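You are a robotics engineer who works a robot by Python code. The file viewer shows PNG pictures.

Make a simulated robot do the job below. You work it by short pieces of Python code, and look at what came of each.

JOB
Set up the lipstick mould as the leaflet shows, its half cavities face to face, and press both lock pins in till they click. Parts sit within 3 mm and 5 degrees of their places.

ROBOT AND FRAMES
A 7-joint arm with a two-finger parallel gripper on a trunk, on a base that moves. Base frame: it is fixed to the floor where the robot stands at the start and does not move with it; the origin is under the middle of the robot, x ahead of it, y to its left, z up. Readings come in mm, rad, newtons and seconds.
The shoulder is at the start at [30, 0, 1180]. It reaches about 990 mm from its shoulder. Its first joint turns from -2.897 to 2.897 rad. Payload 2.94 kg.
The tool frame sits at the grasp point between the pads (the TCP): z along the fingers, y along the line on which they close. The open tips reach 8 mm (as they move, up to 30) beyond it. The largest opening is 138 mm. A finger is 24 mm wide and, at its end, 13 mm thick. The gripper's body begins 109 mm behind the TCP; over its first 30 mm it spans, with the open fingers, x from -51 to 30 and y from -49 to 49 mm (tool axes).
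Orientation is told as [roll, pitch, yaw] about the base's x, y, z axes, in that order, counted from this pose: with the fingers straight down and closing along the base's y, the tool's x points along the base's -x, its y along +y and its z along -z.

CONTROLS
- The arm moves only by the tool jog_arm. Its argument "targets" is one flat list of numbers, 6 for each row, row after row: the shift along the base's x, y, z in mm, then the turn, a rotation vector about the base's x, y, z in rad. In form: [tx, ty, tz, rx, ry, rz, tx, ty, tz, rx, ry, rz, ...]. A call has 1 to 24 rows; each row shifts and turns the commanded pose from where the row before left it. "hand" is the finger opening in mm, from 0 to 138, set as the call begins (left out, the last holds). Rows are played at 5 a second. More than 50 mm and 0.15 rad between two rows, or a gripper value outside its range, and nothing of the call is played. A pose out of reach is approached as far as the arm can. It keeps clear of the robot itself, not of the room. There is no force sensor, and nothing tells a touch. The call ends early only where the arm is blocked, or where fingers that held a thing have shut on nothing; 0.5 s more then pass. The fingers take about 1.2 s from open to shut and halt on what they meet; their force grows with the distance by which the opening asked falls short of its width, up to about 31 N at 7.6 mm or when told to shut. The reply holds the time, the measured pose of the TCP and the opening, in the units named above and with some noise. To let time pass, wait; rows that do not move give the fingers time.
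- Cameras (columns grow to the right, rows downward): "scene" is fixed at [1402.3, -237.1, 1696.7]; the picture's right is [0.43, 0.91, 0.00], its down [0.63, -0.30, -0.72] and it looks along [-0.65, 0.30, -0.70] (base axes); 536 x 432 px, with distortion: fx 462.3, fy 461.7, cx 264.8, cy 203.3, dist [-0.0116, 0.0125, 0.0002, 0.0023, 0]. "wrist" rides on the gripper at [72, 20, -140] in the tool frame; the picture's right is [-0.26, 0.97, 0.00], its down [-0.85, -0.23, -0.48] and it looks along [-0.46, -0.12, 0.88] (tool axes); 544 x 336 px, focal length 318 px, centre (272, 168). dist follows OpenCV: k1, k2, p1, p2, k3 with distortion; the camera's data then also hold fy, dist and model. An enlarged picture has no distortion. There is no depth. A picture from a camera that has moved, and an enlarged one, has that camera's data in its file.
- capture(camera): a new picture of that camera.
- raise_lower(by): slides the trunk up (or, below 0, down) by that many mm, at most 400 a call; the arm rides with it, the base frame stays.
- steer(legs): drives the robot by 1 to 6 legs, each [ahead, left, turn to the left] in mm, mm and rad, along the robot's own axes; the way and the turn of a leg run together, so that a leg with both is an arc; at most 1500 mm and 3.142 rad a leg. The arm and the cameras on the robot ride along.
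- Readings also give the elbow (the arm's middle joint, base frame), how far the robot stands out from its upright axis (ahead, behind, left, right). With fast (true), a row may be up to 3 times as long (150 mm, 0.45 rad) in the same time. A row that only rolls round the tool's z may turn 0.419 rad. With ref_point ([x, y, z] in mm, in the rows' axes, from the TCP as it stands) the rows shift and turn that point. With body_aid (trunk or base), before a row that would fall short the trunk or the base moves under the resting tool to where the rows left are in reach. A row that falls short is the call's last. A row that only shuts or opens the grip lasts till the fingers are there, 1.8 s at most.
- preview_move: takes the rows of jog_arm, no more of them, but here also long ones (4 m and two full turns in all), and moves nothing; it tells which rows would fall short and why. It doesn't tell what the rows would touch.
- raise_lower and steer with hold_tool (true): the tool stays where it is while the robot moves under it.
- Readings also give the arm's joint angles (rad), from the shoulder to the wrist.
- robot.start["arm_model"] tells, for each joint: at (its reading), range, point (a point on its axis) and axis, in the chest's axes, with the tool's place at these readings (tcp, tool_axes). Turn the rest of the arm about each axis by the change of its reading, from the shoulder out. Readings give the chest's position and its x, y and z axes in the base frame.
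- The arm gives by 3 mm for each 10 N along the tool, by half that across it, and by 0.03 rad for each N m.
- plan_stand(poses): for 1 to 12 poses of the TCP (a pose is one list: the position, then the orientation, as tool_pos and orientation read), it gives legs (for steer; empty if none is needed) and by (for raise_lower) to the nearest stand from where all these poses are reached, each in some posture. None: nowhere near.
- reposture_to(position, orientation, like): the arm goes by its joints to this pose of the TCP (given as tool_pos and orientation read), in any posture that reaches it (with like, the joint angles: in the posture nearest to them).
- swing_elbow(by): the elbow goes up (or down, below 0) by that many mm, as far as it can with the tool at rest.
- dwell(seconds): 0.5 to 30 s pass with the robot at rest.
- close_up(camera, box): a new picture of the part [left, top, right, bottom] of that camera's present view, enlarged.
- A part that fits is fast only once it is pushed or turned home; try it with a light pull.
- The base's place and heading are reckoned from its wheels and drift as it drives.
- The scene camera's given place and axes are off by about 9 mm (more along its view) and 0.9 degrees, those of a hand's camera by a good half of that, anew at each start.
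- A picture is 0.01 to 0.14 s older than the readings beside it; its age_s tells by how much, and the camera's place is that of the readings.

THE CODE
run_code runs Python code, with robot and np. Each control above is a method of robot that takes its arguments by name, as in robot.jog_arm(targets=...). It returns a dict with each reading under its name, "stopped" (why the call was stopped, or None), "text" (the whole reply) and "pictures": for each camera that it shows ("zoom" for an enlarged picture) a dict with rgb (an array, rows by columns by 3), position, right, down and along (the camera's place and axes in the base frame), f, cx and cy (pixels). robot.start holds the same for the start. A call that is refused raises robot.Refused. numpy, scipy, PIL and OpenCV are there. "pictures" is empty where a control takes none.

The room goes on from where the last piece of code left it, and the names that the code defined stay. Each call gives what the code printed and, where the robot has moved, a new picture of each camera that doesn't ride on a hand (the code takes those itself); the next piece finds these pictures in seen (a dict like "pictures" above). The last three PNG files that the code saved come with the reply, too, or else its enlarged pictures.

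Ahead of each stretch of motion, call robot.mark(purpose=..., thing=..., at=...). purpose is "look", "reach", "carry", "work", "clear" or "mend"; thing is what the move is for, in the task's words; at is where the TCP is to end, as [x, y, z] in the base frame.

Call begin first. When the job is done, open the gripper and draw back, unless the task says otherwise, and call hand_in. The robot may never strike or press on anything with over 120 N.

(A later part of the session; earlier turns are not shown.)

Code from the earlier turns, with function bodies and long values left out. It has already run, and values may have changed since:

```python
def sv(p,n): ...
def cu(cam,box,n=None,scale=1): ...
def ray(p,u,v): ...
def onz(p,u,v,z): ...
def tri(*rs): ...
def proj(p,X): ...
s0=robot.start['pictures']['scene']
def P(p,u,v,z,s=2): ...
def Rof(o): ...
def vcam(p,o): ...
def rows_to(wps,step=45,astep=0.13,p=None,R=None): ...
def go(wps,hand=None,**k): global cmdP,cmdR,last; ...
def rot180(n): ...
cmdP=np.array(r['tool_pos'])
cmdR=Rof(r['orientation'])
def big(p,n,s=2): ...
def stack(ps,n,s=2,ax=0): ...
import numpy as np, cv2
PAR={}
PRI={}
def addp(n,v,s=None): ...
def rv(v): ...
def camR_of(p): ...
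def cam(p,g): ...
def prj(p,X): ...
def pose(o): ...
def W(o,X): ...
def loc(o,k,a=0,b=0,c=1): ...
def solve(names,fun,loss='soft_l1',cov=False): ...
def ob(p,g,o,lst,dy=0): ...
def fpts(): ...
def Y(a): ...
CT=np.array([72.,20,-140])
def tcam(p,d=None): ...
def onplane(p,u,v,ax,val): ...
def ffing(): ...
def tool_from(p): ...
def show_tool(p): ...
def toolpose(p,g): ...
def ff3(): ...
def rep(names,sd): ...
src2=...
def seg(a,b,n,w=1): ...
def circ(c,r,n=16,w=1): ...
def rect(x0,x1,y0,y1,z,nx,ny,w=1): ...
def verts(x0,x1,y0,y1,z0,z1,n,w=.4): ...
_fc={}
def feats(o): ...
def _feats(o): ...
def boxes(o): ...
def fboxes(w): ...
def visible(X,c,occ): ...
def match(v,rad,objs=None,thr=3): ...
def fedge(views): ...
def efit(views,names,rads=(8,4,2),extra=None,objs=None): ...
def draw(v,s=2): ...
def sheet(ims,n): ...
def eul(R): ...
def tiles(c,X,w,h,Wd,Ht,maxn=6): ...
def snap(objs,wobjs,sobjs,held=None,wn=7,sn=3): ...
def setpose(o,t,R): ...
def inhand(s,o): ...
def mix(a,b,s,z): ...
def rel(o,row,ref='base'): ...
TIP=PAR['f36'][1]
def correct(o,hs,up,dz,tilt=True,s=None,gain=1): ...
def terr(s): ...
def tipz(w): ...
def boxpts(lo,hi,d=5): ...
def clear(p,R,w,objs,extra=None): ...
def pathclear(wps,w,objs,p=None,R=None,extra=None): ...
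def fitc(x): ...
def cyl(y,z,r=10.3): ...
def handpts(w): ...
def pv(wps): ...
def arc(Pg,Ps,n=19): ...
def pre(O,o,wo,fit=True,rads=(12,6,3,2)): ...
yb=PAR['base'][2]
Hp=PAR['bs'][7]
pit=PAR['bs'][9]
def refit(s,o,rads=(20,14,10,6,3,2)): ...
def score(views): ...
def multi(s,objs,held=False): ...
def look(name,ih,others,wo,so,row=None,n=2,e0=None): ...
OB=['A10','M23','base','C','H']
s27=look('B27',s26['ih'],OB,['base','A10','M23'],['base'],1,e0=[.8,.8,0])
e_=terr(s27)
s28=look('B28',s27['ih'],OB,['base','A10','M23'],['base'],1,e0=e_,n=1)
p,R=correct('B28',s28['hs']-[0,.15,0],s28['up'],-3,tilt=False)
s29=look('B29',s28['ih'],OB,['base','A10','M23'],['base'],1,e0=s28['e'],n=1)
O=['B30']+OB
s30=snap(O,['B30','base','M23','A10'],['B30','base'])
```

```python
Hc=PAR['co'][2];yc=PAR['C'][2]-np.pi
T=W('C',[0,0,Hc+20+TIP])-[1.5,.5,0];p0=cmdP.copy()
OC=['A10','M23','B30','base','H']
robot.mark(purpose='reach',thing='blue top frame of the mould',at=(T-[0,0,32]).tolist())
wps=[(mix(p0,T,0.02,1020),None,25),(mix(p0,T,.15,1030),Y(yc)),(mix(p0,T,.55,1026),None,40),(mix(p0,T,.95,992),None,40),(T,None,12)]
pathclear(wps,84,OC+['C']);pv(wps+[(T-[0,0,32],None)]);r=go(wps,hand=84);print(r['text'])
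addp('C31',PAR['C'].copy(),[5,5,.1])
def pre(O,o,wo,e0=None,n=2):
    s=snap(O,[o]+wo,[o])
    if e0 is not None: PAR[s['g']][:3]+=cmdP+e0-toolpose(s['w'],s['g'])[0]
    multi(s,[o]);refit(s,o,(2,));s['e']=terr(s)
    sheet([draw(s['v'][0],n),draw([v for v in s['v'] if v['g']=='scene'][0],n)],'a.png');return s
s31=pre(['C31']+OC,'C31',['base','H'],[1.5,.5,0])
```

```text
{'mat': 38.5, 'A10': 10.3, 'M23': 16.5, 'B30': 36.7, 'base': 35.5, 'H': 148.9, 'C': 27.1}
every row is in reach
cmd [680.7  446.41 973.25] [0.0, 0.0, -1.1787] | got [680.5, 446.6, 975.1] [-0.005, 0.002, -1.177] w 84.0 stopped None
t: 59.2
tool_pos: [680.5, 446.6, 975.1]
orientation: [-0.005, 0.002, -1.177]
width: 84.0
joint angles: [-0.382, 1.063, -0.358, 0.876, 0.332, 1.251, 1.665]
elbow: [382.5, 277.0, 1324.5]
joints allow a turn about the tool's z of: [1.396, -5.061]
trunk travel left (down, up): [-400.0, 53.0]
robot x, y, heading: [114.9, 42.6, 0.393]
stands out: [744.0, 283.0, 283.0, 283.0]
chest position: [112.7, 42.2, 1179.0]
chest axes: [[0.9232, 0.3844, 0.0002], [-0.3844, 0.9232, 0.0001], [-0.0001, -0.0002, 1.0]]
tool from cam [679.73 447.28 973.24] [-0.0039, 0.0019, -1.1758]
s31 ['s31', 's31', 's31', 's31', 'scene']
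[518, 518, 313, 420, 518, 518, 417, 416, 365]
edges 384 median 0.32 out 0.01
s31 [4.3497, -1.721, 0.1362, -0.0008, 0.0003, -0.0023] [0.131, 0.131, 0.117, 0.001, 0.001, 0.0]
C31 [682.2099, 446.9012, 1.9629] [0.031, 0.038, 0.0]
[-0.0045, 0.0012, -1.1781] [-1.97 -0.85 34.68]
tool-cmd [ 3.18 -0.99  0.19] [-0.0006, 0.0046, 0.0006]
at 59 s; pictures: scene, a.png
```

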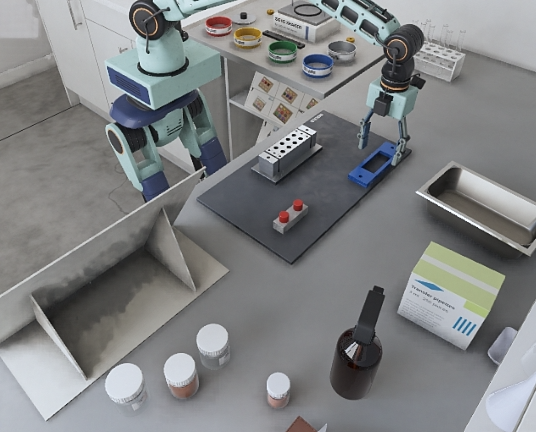

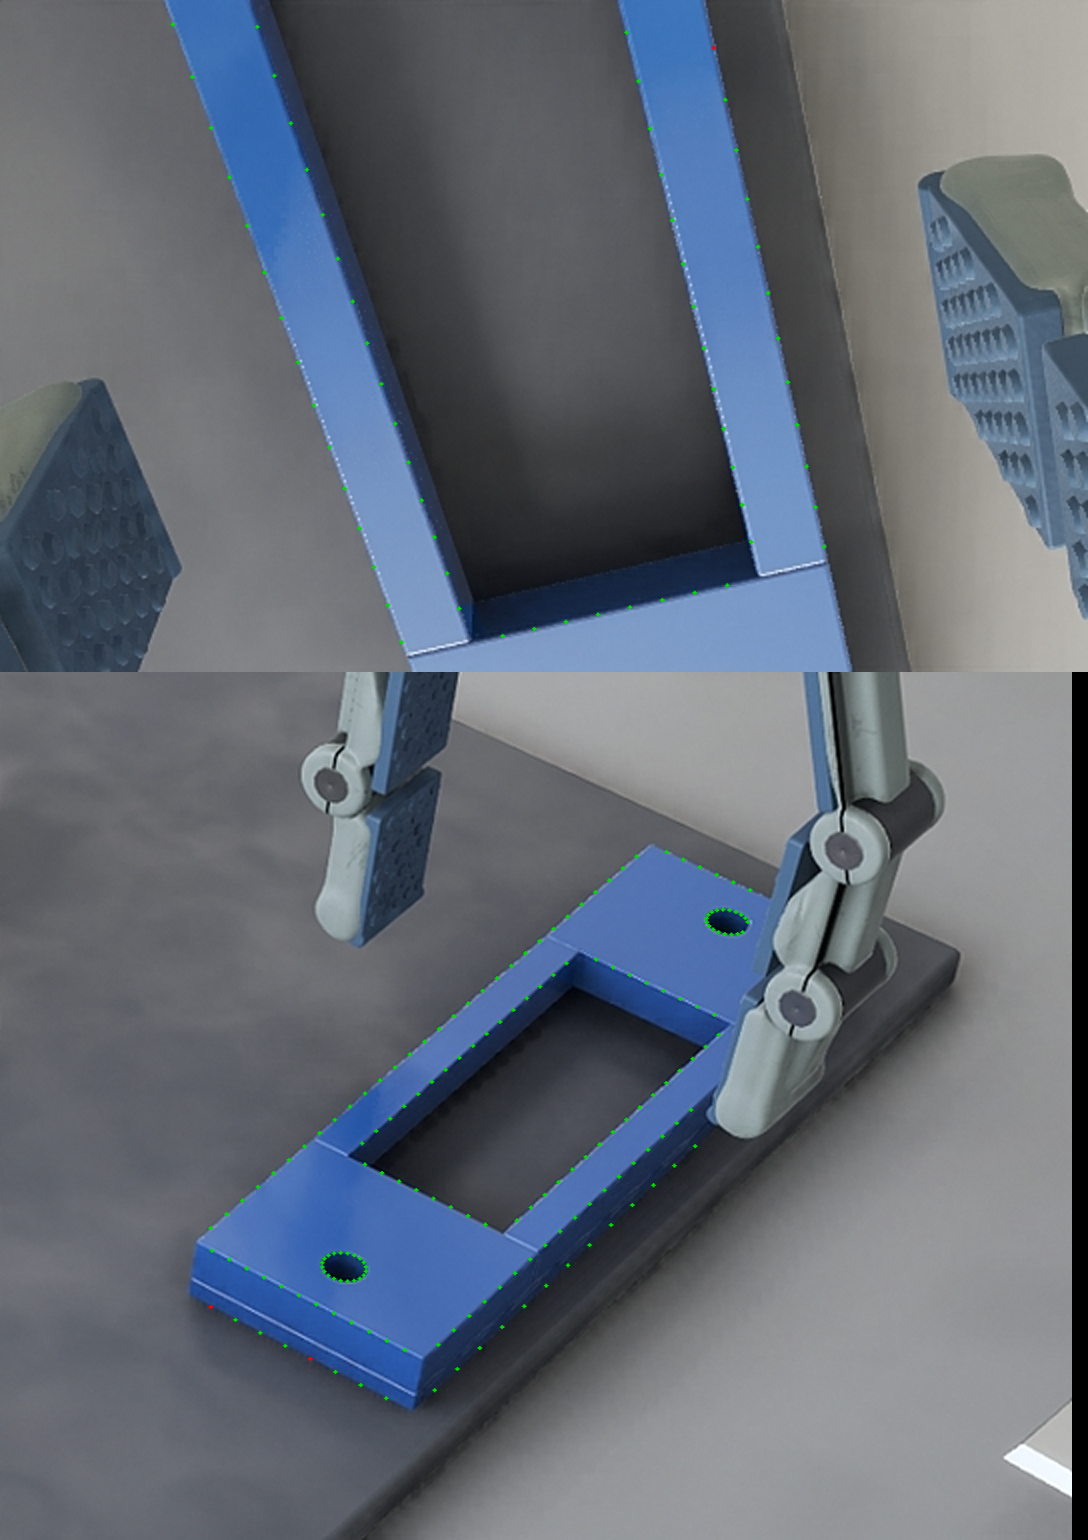

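```python
goal=W('C31',[0,0,2.0]);p=cmdP+(goal-s31['tipw'])*[.8,.8,1]
go([(p,None,7)])
s32=pre(['C31']+OC,'C31',['base','H'],s31['e'],n=1)
assert abs(s32['tip'][1])<1.5 and abs(s32['tip'][0])<2.5 and s32['tip'][2]>.8
go([(cmdP+(goal-s32['tipw'])*[.7,.7,.7],None)],hand=44)
s33=look('C33',inhand(s32,'C31'),OC,['base','H'],[],e0=s32['e'],n=1)
```

```text
cmd [679.46 447.61 940.56] [0.0, 0.0, -1.1787] | got [679.2, 447.6, 941.1] [-0.003, 0.002, -1.177] w 84.0 stopped None
tool from cam [677.53 446.03 940.73] [-0.0042, -0.0007, -1.176]
s32 ['s32', 's32', 's32', 's32', 'scene']
[311, 291, 313, 312, 313, 311, 313, 313, 314]
edges 260 median 0.32 out 0.0
s32 [4.4737, -0.7607, -0.6333, 0.0006, -0.0003, 0.0004] [0.163, 0.139, 0.117, 0.001, 0.001, 0.001]
C31 [682.2604, 446.8347, 1.963] [0.039, 0.048, 0.001]
[-0.0037, -0.0003, -1.1756] [-1.3   0.83  1.3 ]
tool-cmd [ 2.62 -2.25 -0.5 ] [-0.0017, 0.0033, 0.0031]
cmd [679.61 448.72 941.05] [0.0, 0.0, -1.1787] | got [678.4, 447.7, 941.7] [-0.003, 0.002, -1.175] w 55.5 stopped None
tool from cam [678.9  448.62 940.33] [-0.0032, 0.0032, -1.1726]
s33 ['s33', 's33', 's33', 's33', 'scene']
[289, 288, 289, 290, 288, 290, 289, 287, 290]
edges 245 median 0.26 out 0.01
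s33 [2.9435, -1.8252, -0.1355, -0.0006, 0.0001, 0.0005] [0.204, 0.175, 0.194, 0.001, 0.001, 0.001]
C33 [681.5492, 447.2521, 911.873, 0.0012, -0.0007, 1.9619] [0.129, 0.106, 0.141, 0.003, 0.001, 0.001]
tool-cmd [ 2.26 -2.01 -0.81] [0.0011, 0.0042, 0.0066]
in hand [ 0.55  0.01 28.37] [[1.0, 0.0076, 0.002], [0.0076, -1.0, -0.0023], [0.0019, 0.0023, -1.0]]
at 61 s; pictures: scene, a.png
```

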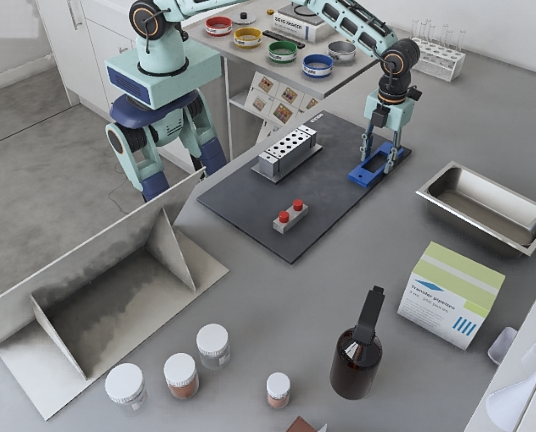

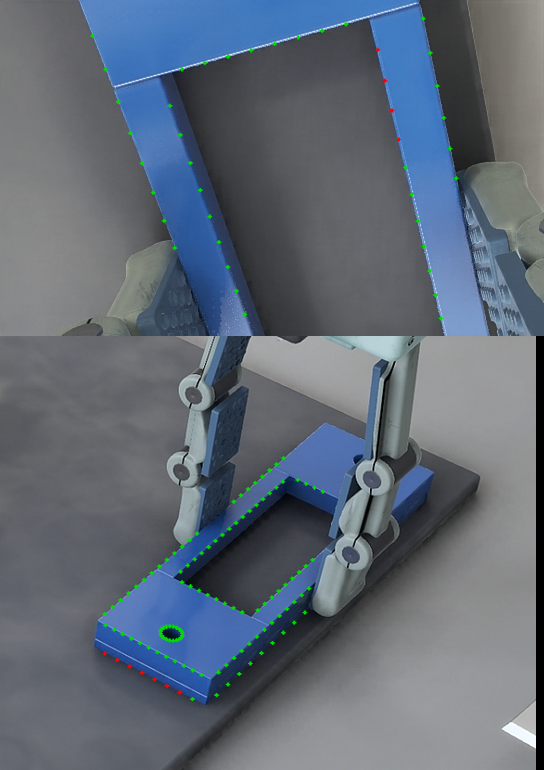

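```python
Rt_=rv([0,0,yb-.003])@s33['ih'][1].T
T=W('base',[0,0,Hp+8])-Rt_@s33['ih'][0]-[.6,1.,0];p0=cmdP.copy();print(eul(Rt_))
robot.mark(purpose='carry',thing='blue top frame of the mould',at=[float(T[0]),float(T[1]),993.])
wps=[(mix(p0,T,0,958),None,18),(mix(p0,T,.1,992),None),(mix(p0,T,.25,1017),None),(mix(p0,T,.42,1025),None),(mix(p0,T,.96,1023),Rt_),(mix(p0,T,1,1014),None),(T,None,9.5)]
Mp=boxpts([-92,-28,0],[92,28,14.5])@s33['ih'][1].T+s33['ih'][0];pathclear(wps,56,OC,extra=Mp);pv(wps)
r=go(wps)
s34=look('C34',s33['ih'],OC,['base','A10','M23','B30'],['base'],0,e0=[.6,1.,0])
```

```text
[-0.0023, 0.002, -1.1794]
{'mat': 5.6, 'A10': 7.9, 'M23': 7.8, 'B30': 7.8, 'base': 8.0, 'H': 102.8}
every row is in reach
cmd [ 559.46  249.09 1005.23] [-0.0023, 0.002, -1.1794] | got [559.8, 247.6, 1005.5] [-0.003, 0.002, -1.177] w 55.5 stopped None
tool from cam [ 558.89  247.74 1004.77] [-0.0042, 0.0016, -1.1748]
s34 ['s34', 's34', 's34', 'scene']
[512, 525, 494, 346, 517, 493, 518, 524, 354]
edges 466 median 0.41 out 0.06
s34 [1.5827, 0.1441, 0.02, 0.0008, 0.0001, -0.0014] [0.176, 0.165, 0.122, 0.001, 0.001, 0.0]
C34 [560.0388, 248.5276, 976.0202, -0.0013, -0.0011, 1.9585] [0.058, 0.065, 0.057, 0.002, 0.001, 0.001]
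tool-cmd [ 0.89 -1.11 -0.5 ] [-0.0002, 0.0018, 0.0032]
in hand [ 0.55  0.03 28.71] [[1.0, 0.0068, 0.0013], [0.0069, -1.0, -0.0053], [0.0013, 0.0053, -1.0]]
holes rel dowels (x,y,z over mat) [[-2.05, 0.5, 63.49], [-2.05, 0.61, 63.61]] up [-0.0011, 0.0013, 1.0] yaw err 0.0009
at 64 s; pictures: scene, a.png
```

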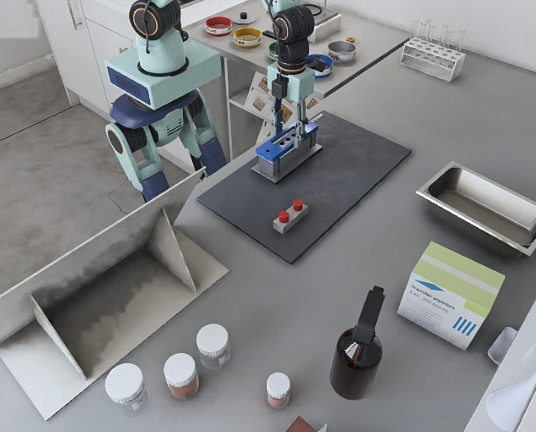

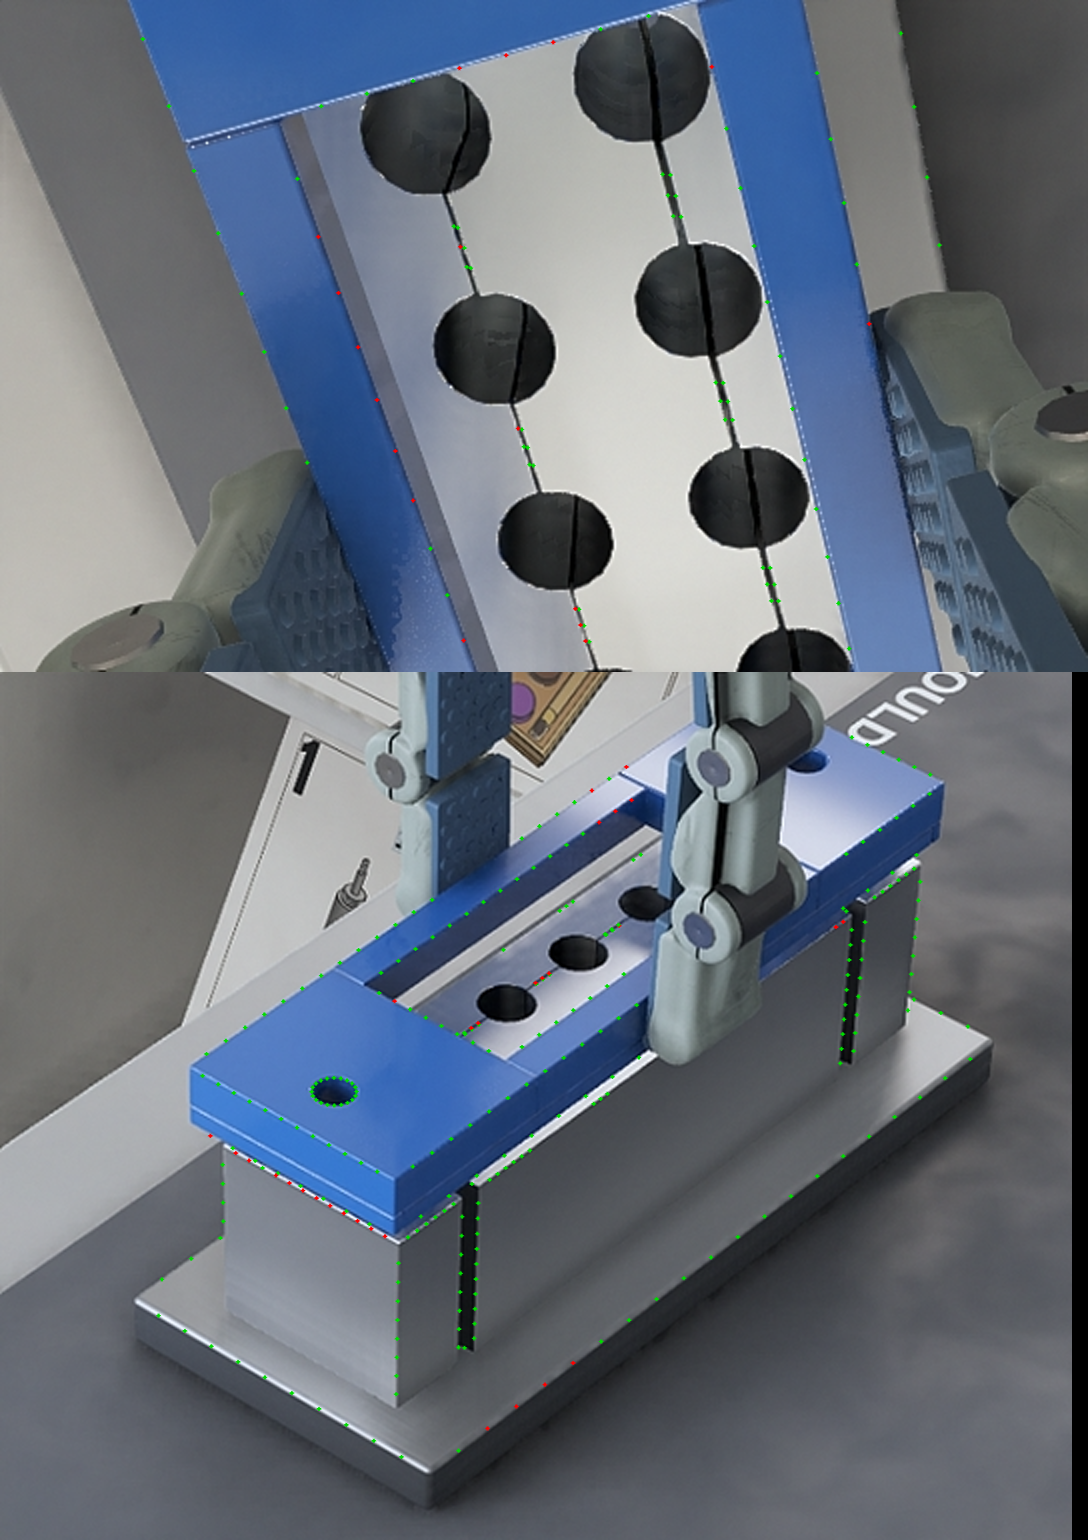

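```python
p,R=correct('C34',s34['hs'],s34['up'],-5.8,tilt=False,gain=.85)
go([(p,R,3.2)])
s35=look('C35',s34['ih'],OC,['base','A10','M23','B30'],['base'],0,e0=s34['e'],n=1)
```

```text
cmd [559.24 250.88 999.43] [-0.0023, 0.002, -1.1802] | got [558.5, 250.2, 999.5] [-0.005, 0.002, -1.177] w 55.5 stopped None
tool from cam [558.83 249.81 999.77] [-0.0041, 0.003, -1.1761]
s35 ['s35', 's35', 's35', 'scene']
[411, 417, 410, 412, 410, 411, 410, 425, 411]
edges 400 median 0.34 out 0.03
s35 [1.2511, 0.5375, -0.0218, 0.0006, 0.0003, -0.0001] [0.176, 0.159, 0.132, 0.001, 0.001, 0.001]
C35 [559.662, 251.2647, 971.0913, -0.0025, -0.0008, 1.9595] [0.076, 0.093, 0.076, 0.002, 0.001, 0.001]
tool-cmd [ 0.79 -0.45  0.27] [0.0009, 0.0024, 0.004]
in hand [ 0.81  0.1  28.61] [[1.0, 0.0059, 0.0028], [0.0059, -1.0, -0.0067], [0.0028, 0.0067, -1.0]]
holes rel dowels (x,y,z over mat) [[0.63, -0.23, 58.58], [0.63, -0.02, 58.67]] up [-0.0009, 0.0025, 1.0] yaw err 0.002
at 64 s; pictures: scene, a.png
```

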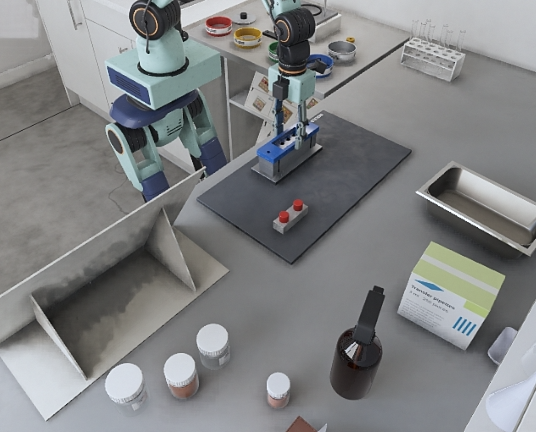

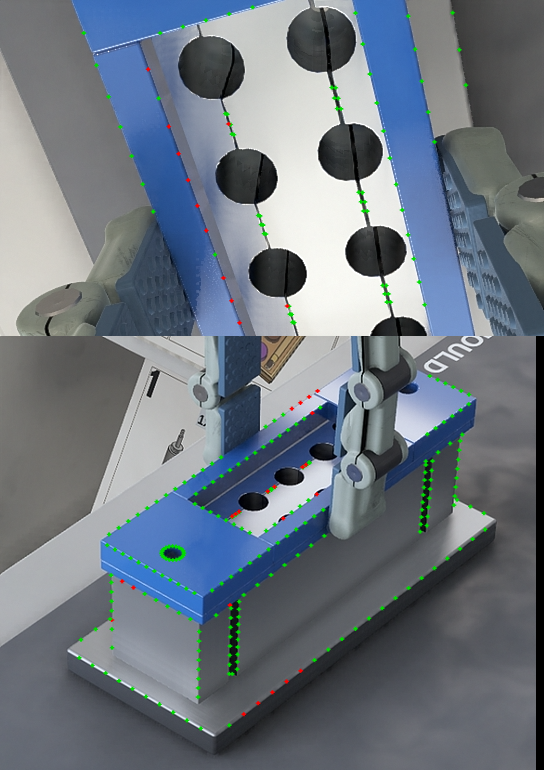

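```python
_f0=_feats
def _feats(o):
    F=_f0(o)
    if o[0] in 'ABM':
        L,To,Tm_,H,D,rh=PAR['pl'];T=Tm_ if o[0]=='M' else To;E=[F]
        for s in ((-1,1) if o[0]=='M' else (1,)):
            for x in (-36,-12,12,36):
                c=circ([x,s*T/2,H],6.38,20,.7);E.append(c[s*c[:,1]<T/2-1.2])
        F=np.concatenate(E)
    if o[0]=='C': F=F[F[:,2]>1]
    return F
_fc.clear()
multi(s35,['C35'],True);s35['hs'],s35['up']=rel('C35',0);s35['ih']=inhand(s35,'C35');print(s35['ih'][0]);s35['e']=terr(s35)
assert abs(s35['hs'][:,:2]).max()<1
p,R=correct('C35',s35['hs'],s35['up'],-1.5,tilt=False,gain=.8)
go([(p,R),(p+[0,0,-(s35['hs'][:,2].mean()-51.9-1.5+.7)],None,2)])
s36=look('C36',s35['ih'],OC,['base','A10','M23','B30'],['base'],0,e0=s35['e'])
```

```text
[723, 726, 720, 723, 722, 723, 722, 723, 712]
holes rel dowels (x,y,z over mat) [[0.94, -0.07, 58.37], [0.93, -0.05, 58.66]] up [-0.0026, 0.0001, 1.0] yaw err 0.0002
[ 0.49 -0.01 29.07]
tool-cmd [0.58 0.15 0.62] [0.0004, 0.0021, 0.0033]
cmd [559.48 250.17 992.12] [-0.0023, 0.002, -1.1803] | got [558.1, 250.7, 994.6] [-0.003, 0.003, -1.177] w 55.5 stopped None
tool from cam [559.29 250.91 992.23] [-0.0025, 0.003, -1.1753]
s36 ['s36', 's36', 's36', 'scene']
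[740, 747, 740, 740, 740, 740, 740, 741, 740]
edges 621 median 0.45 out 0.02
s36 [0.7777, -0.0695, 1.1218, -0.0005, -0.0002, -0.0014] [0.155, 0.132, 0.106, 0.001, 0.001, 0.0]
C36 [559.6775, 251.241, 964.4797, -0.0039, -0.0041, 1.9558] [0.042, 0.046, 0.055, 0.002, 0.001, 0.001]
tool-cmd [0.51 0.58 1.28] [0.0004, 0.0004, 0.0035]
in hand [ 0.5  -0.03 28.92] [[1.0, 0.009, -0.0016], [0.009, -0.9999, -0.0064], [-0.0016, 0.0064, -1.0]]
holes rel dowels (x,y,z over mat) [[0.6, -0.03, 51.79], [0.6, -0.23, 52.24]] up [-0.0041, 0.0039, 1.0] yaw err -0.0018
at 65 s; pictures: scene, a.png
```

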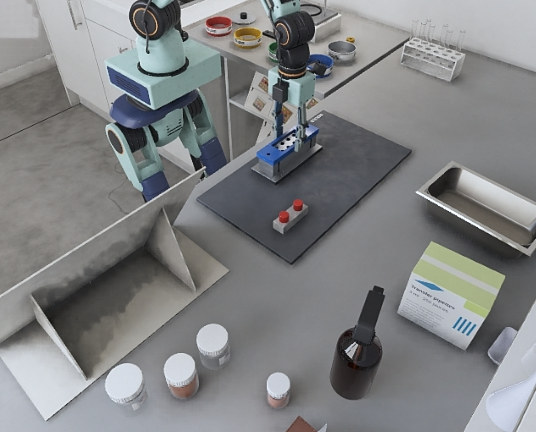

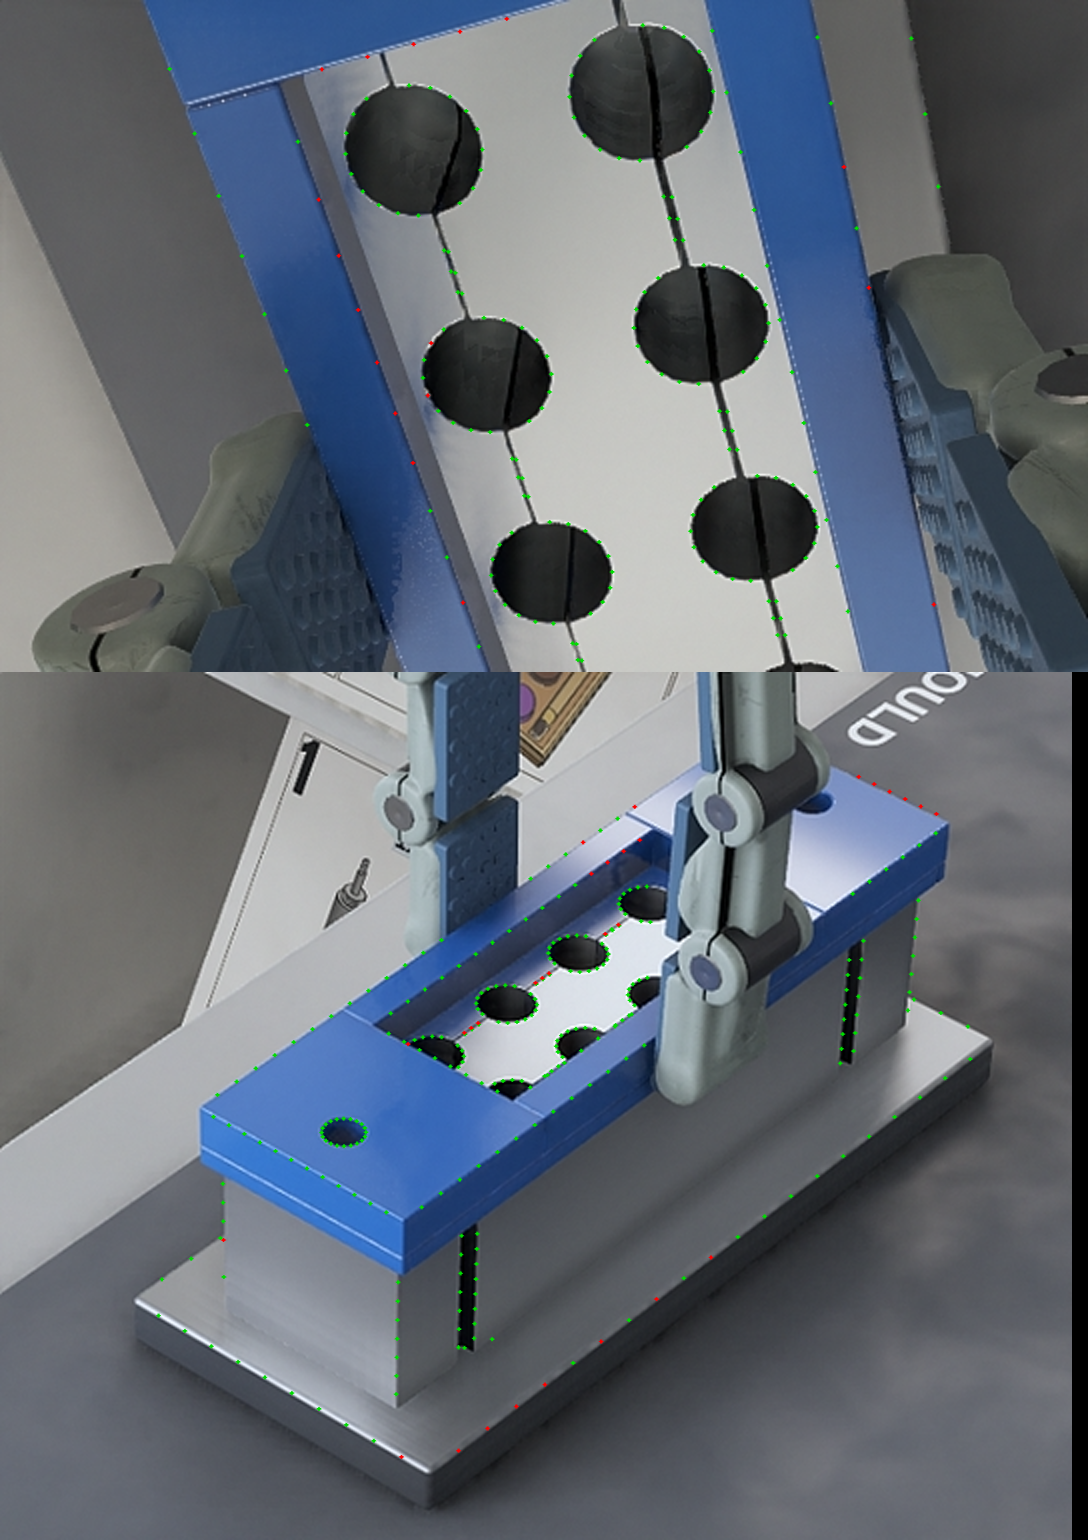

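```python
Rb=pose('base')[1]
go([(cmdP+Rb@[-.55,.05,.2],None)])
robot.mark(purpose='clear',thing='blue top frame of the mould',at=(cmdP+[0,0,32]).tolist())
go([(cmdP,None)],hand=70)
s37=look('C37',s36['ih'],OC,['base','A10','M23','B30'],['base'],0,e0=s36['e'],n=1)
# pin model
PIND={}
def pinfeats(o):
    R_,H_,fl,rs,Ls,rt=PAR['pn'];out=[]
    for flag,d in PIND[o]:
        ph=np.arctan2(d[1],d[0]);dxy=np.hypot(d[0],d[1]);E=[]
        a=ph+(np.arange(48)+.5)*2*np.pi/48;be=np.arctan2(-dxy*np.cos(a-ph),d[2])
        r_=R_-fl+fl*np.cos(be);z_=np.where(be>0,H_-fl,fl)+fl*np.sin(be)
        E.append(np.c_[r_*np.cos(a),r_*np.sin(a),z_,-np.sin(a),np.cos(a),0*a,0*a+1])
        for s in (-1,1):
            u=np.array([np.cos(ph+s*np.pi/2),np.sin(ph+s*np.pi/2),0])
            E+=[seg(u*R_+[0,0,fl],u*R_+[0,0,H_-fl],8),seg(u*rs+[0,0,-Ls+3],u*rs,14)]
        E=np.concatenate(E);out.append(np.c_[E,np.full(len(E),flag)])
    return np.concatenate(out)
_fe=feats
def feats(o): return pinfeats(o) if o[0]=='P' else _fe(o)
_bx=boxes
def boxes(o):
    if o[0]=='H': return _bx(o)[:1]
    if o[0]=='P': return [([-6.5,-6.5,1],[6.5,6.5,16]),([-8.7,-3,1],[8.7,3,16]),([-3,-8.7,1],[3,8.7,16])]
    return _bx(o)
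ms=src2[src2.index('def match'):src2.index('def fedge')].replace("if not ok.any():continue","if o[0]=='P':ok&=F[:,7]==(v['g']=='scene')\n        if not ok.any():continue")
exec(ms)
def pind(o,wpos):
    t,R=pose(o);PIND[o]=[(0,R.T@(wpos-t-[0,0,8])),(1,R.T@(cam(s0,'scene')['position']-t))]
addp('pn',[10,17,1.5,4,20,2.5],[1,1,.5,.5,1,1])
Hh_=PAR['ho'][2]
for n,a_ in (('P1',-1),('P2',1)): addp(n,np.r_[W('H',[a_*25,0,Hh_]),0,0,yb],[2,2,.5,.003,.003,1e-4])
assert abs(s37['hs'][:,:2]).max()<1 and abs(s37['hs'][:,2]-51.9).max()<.7
T=W('P2',[0,0,17+20+TIP]);p0=cmdP.copy()
go([(mix(p0,T,0,1024),None,16)])
robot.mark(purpose='reach',thing='first lock pin',at=(T-[0,0,33]).tolist())
wps=[(mix(p0,T,.12,1032),None),(mix(p0,T,.5,1030),Y(yb-np.pi),42),(mix(p0,T,.96,1012),None,40),(T,None,10)]
pathclear(wps,70,OC+['C37']);pv(wps);go(wps,hand=48)
OP=['C37']+OC
for n in ('P1','P2'): pind(n,cmdP+cmdR@CT)
s38=snap(['P1','P2']+OP,['P1','P2','H'],['P1','P2','H'])
multi(s38,['P1','P2']);nm=[s38['g'],'P1','P2','pn'];sd=efit(s38['v'],nm,(4,2,2));rep(nm,sd);refit(s38,'P2',(2,));s38['e']=terr(s38)
sheet([draw(s38['v'][0]),draw(s38['v'][-1])],'a.png')
```

```text
cmd [559.64 249.64 992.32] [-0.0023, 0.002, -1.1803] | got [558.1, 250.7, 994.6] [-0.003, 0.003, -1.177] w 55.5 stopped None
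cmd [559.64 249.64 992.32] [-0.0023, 0.002, -1.1803] | got [558.7, 250.2, 992.8] [-0.003, 0.003, -1.177] w 70.3 stopped None
tool from cam [559.04 250.6  992.38] [-0.0034, 0.0027, -1.1761]
s37 ['s37', 's37', 's37', 'scene']
[770, 770, 768, 770, 768, 770, 770, 770, 768]
edges 643 median 0.44 out 0.02
s37 [1.0984, 0.2399, -0.1444, -0.0003, 0.0001, -0.0014] [0.154, 0.13, 0.106, 0.001, 0.001, 0.0]
C37 [559.5852, 251.4662, 964.4299, -0.0035, -0.0061, 1.9541] [0.039, 0.049, 0.056, 0.002, 0.001, 0.001]
tool-cmd [ 0.37  1.15 -0.06] [-0.0001, 0.0015, 0.0029]
in hand [ 0.72 -0.04 27.83] [[0.9999, 0.01, -0.0037], [0.01, -0.9999, -0.0073], [-0.0037, 0.0072, -1.0]]
holes rel dowels (x,y,z over mat) [[0.85, 0.06, 51.63], [0.85, -0.32, 52.3]] up [-0.0061, 0.0036, 1.0] yaw err -0.0034
cmd [ 559.64  249.64 1024.  ] [-0.0023, 0.002, -1.1803] | got [558.2, 249.8, 1024.6] [-0.001, 0.003, -1.177] w 70.3 stopped None
{'mat': 60.3, 'A10': 34.9, 'M23': 37.1, 'B30': 33.3, 'base': 35.3, 'H': 43.8, 'C37': 22.9}
every row is in reach
cmd [746.65 175.64 997.14] [0.0, 0.0, -1.184] | got [746.8, 178.2, 997.3] [-0.003, 0.003, -1.177] w 48.7 stopped None
tool from cam [746.34 179.09 997.32] [-0.0047, 0.0038, -1.1757]
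s38 ['s38', 'scene']
[239, 217, 214, 219, 267, 280, 226, 201, 235]
edges 243 median 0.41 out 0.0
s38 [-0.0845, -3.8658, -1.8788, -0.0003, -0.0, 0.0001] [0.204, 0.219, 0.315, 0.001, 0.001, 0.001]
P1 [765.2436, 129.5792, 933.2919, -0.0014, -0.0012, 1.9576] [0.079, 0.063, 0.252, 0.003, 0.003, 0.0]
P2 [746.3969, 175.8102, 933.2574, -0.0009, -0.001, 1.9576] [0.055, 0.048, 0.245, 0.002, 0.003, 0.0]
pn [10.8808, 17.9437, 1.2764, 4.0, 20.0, 2.5] [0.019, 0.386, 0.255, 0.5, 1.0, 1.0]
edges 283 median 0.48 out 0.02
s38 [0.0745, -3.5374, -1.3126, -0.0016, -0.0003, -0.0015] [0.203, 0.198, 0.19, 0.001, 0.001, 0.001]
P2 [746.5262, 175.699, 933.4177, -0.0013, -0.0026, 1.9576] [0.04, 0.037, 0.052, 0.002, 0.003, 0.0]
[-0.0051, 0.0022, -1.1771] [-0.14  0.4  36.42]
tool-cmd [-0.31 -0.33 -1.01] [0.0001, 0.0055, 0.0069]
at 69 s; pictures: scene, a.png
```

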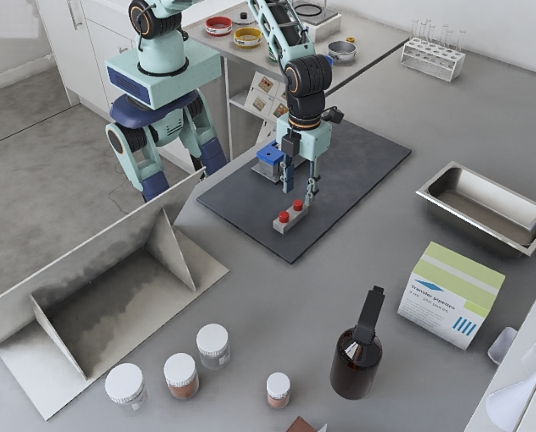

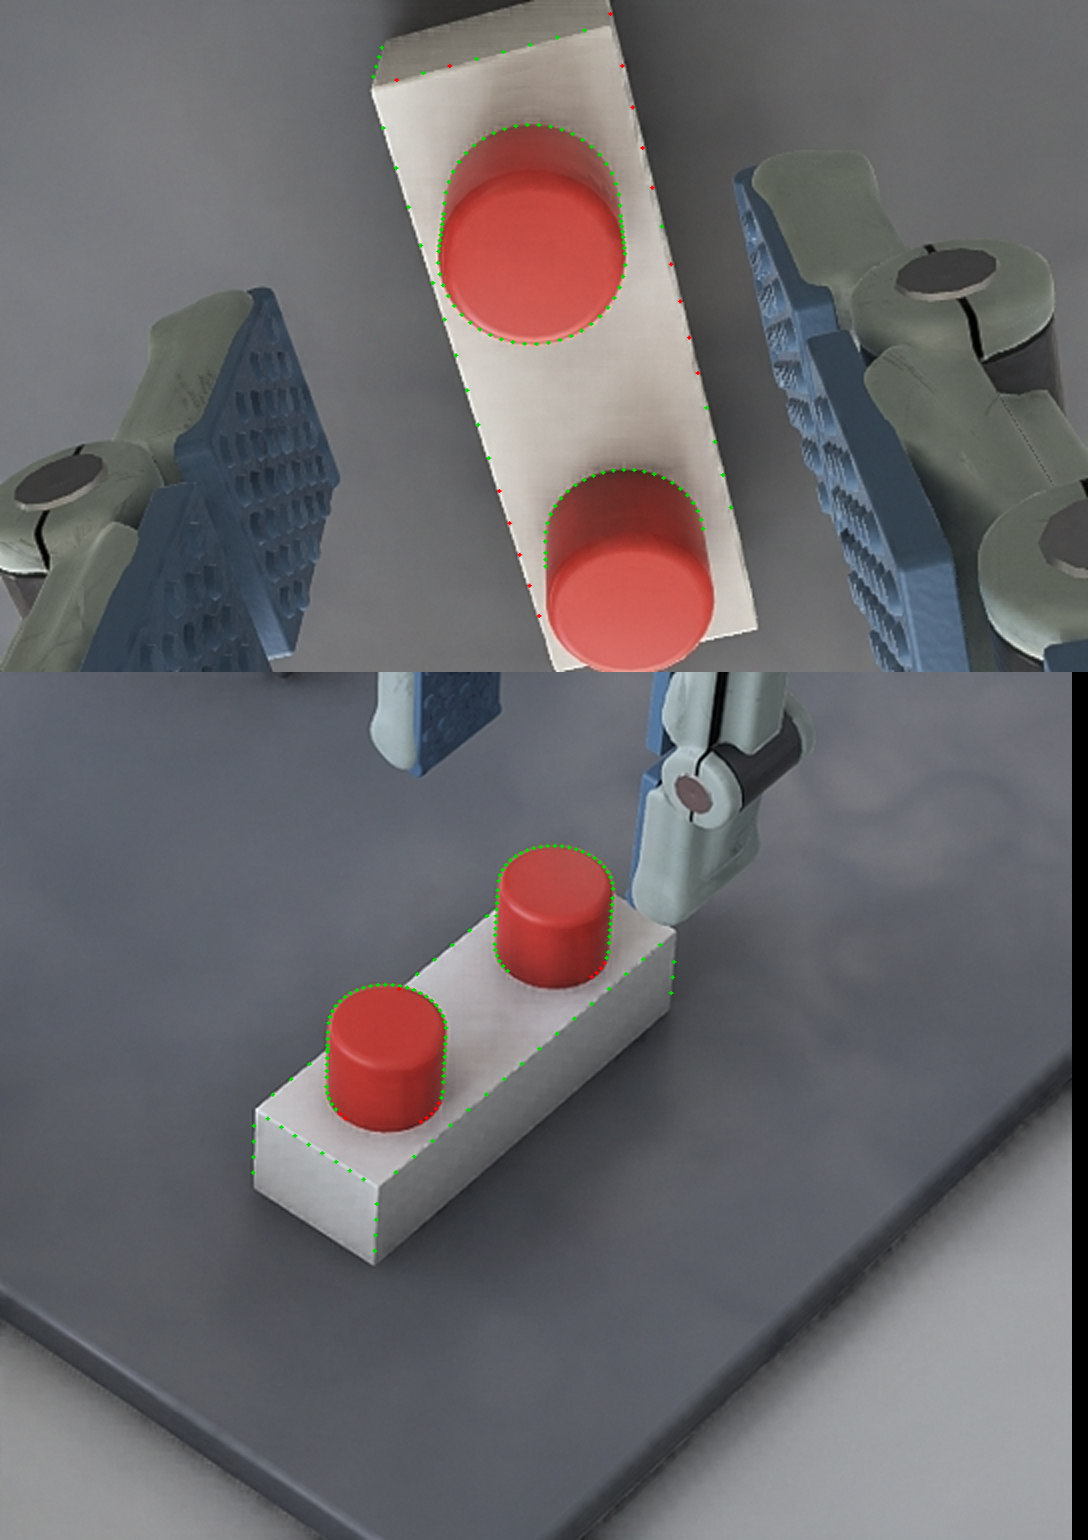

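```python
PRI['pn']=(PAR['pn'].copy(),np.array([.05,.4,.3,.5,1,1]))
goal=W('P2',[0,0,4.]);p=cmdP+(goal-s38['tipw'])*[.8,.8,1]
go([(p,None,7)])
pind('P2',cmdP+cmdR@CT);pind('P1',cmdP+cmdR@CT)
s39=pre(['P1','P2']+OP,'P2',['P1','H'],s38['e'],n=1)
assert abs(s39['tip'][1])<1.5 and abs(s39['tip'][0])<2.5 and s39['tip'][2]>1.5
go([(cmdP+(goal-s39['tipw'])*[.7,.7,.7],None)],hand=0)
pind_=lambda o:PIND.__setitem__(o,PIND['P2'])
pind_('P40')
s40=look('P40',inhand(s39,'P2'),['P1']+OP,['P1','H'],['H'],e0=s39['e'],n=2)
```

```text
cmd [746.91 175.94 964.72] [0.0, 0.0, -1.184] | got [745.6, 176.9, 966.6] [-0.003, 0.003, -1.177] w 48.7 stopped None
tool from cam [746.64 176.74 965.65] [-0.0042, 0.0033, -1.177]
s39 ['s39', 'scene']
[381, 310, 381, 371, 381, 381, 381, 290, 381]
edges 238 median 0.43 out 0.02
s39 [-0.3201, -2.7223, -2.5798, 0.0001, 0.0001, 0.0003] [0.178, 0.179, 0.194, 0.001, 0.001, 0.001]
P2 [746.4401, 175.8015, 933.2324, 0.0002, 0.0004, 1.9576] [0.053, 0.046, 0.071, 0.002, 0.003, 0.0]
[-0.0043, 0.0034, -1.1766] [-1.51  0.89  3.54]
tool-cmd [-0.58 -1.91 -1.65] [0.0015, 0.0053, 0.0074]
cmd [747.15 177.07 965.17] [0.0, 0.0, -1.184] | got [746.2, 178.2, 965.3] [-0.003, 0.003, -1.177] w 21.5 stopped None
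tool from cam [748.21 177.6  964.43] [-0.0034, 0.0034, -1.176]
s40 ['s40', 's40', 'scene']
[319, 293, 320, 319, 317, 320, 318, 317, 313]
edges 202 median 0.33 out 0.02
s40 [-1.6137, -2.4201, -1.2295, -0.0002, 0.0002, 0.0002] [0.182, 0.214, 0.375, 0.001, 0.001, 0.001]
P40 [746.3813, 175.8444, 933.1485, 0.0079, -0.0014, 1.9462] [0.064, 0.075, 0.088, 0.006, 0.011, 0.077]
tool-cmd [-0.56 -1.92 -1.96] [0.0016, 0.0046, 0.0082]
in hand [ 0.61  0.19 30.06] [[0.9998, 0.0196, 0.0017], [0.0196, -0.9998, 0.0042], [0.0018, -0.0041, -1.0]]
at 71 s; pictures: scene, a.png
```

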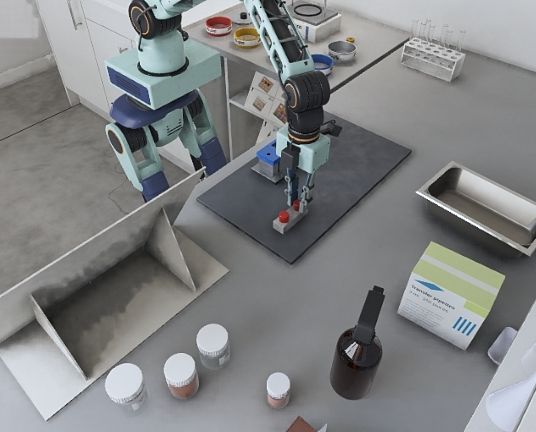

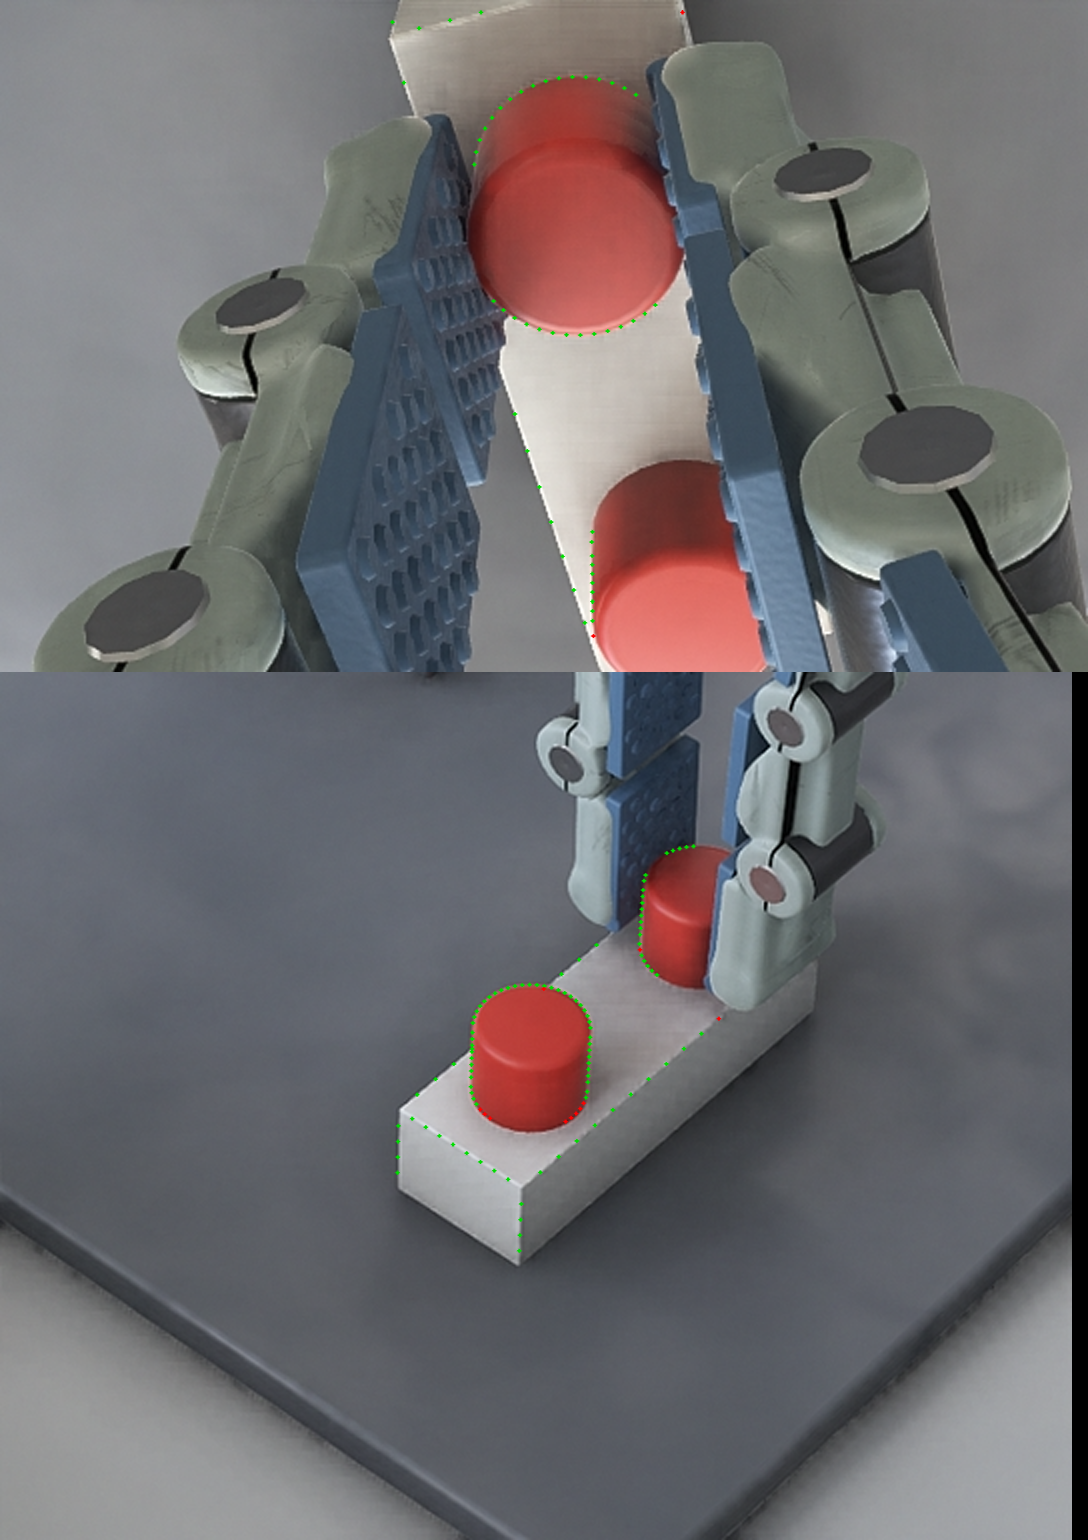

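```python
Dp=PAR['bs'][3]
Rt_=Rof([0,0,yb-np.pi])
T=W('base',[Dp/2,0,66.5+21+11])-Rt_@s40['ih'][0]-[1,.3,0];p0=cmdP.copy()
robot.mark(purpose='carry',thing='first lock pin',at=[float(T[0]),float(T[1]),1009.])
wps=[(mix(p0,T,0,992),None,7),(mix(p0,T,.03,1018),None),(mix(p0,T,.15,1046),None,48),(mix(p0,T,.3,1058),None),(mix(p0,T,.97,1058),None,42),(mix(p0,T,1,1050),None),(T,None,10)]
pv(wps);go(wps)
s41=dict();PIND['P41']=[(0,PIND['P2'][0][1]),(1,Rb.T@(cam(s0,'scene')['position']-(cmdP-[0,0,35])))]
s41=look('P41',s40['ih'],OP,['C37','base','A10','M23','B30'],['C37','base'],e0=[1,.3,0],n=1)
def zoomat(cn,g,p,X,size):
    uv=prj(cam(p,g),X);w,h=size;x=int(uv[0]-w/2);y=int(uv[1]-h/2);return cu(cn,[x,y,x+w,y+h])
zw=zoomat('wrist',s41['g'],s41['w'],W('P41',[0,0,-10]),(130,80));zs=zoomat('scene','scene',s0,W('P41',[0,0,-15]),(89,72))
sheet([draw(dict(p=zw,g=s41['g'],m=[])),draw(dict(p=zs,g='scene',m=[]))],'b.png')
```

```text
every row is in reach
cmd [ 529.45  321.84 1041.03] [0.0, 0.0, -1.184] | got [527.5, 323.2, 1041.8] [-0.003, 0.003, -1.177] w 21.5 stopped None
tool from cam [ 527.69  323.61 1039.59] [-0.0053, 0.0044, -1.1775]
s41 ['s41', 's41', 'scene', 'scene']
[1051, 951, 1055, 1053, 876, 941, 1054, 1052, 920]
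edges 846 median 0.44 out 0.04
s41 [2.0873, 0.5507, 1.489, -0.0005, -0.0007, 0.0019] [0.184, 0.169, 0.242, 0.001, 0.001, 0.001]
P41 [529.6203, 323.8167, 1008.8993, 0.025, -0.0406, 1.9214] [0.067, 0.047, 0.055, 0.006, 0.007, 0.078]
tool-cmd [0.56 2.26 0.1 ] [0.0015, 0.006, 0.0084]
in hand [-0.23 -0.31 32.23] [[0.9983, 0.0442, -0.0381], [0.0449, -0.9988, 0.0182], [-0.0372, -0.0199, -0.9991]]
at 74 s; pictures: scene, a.png, b.png
```

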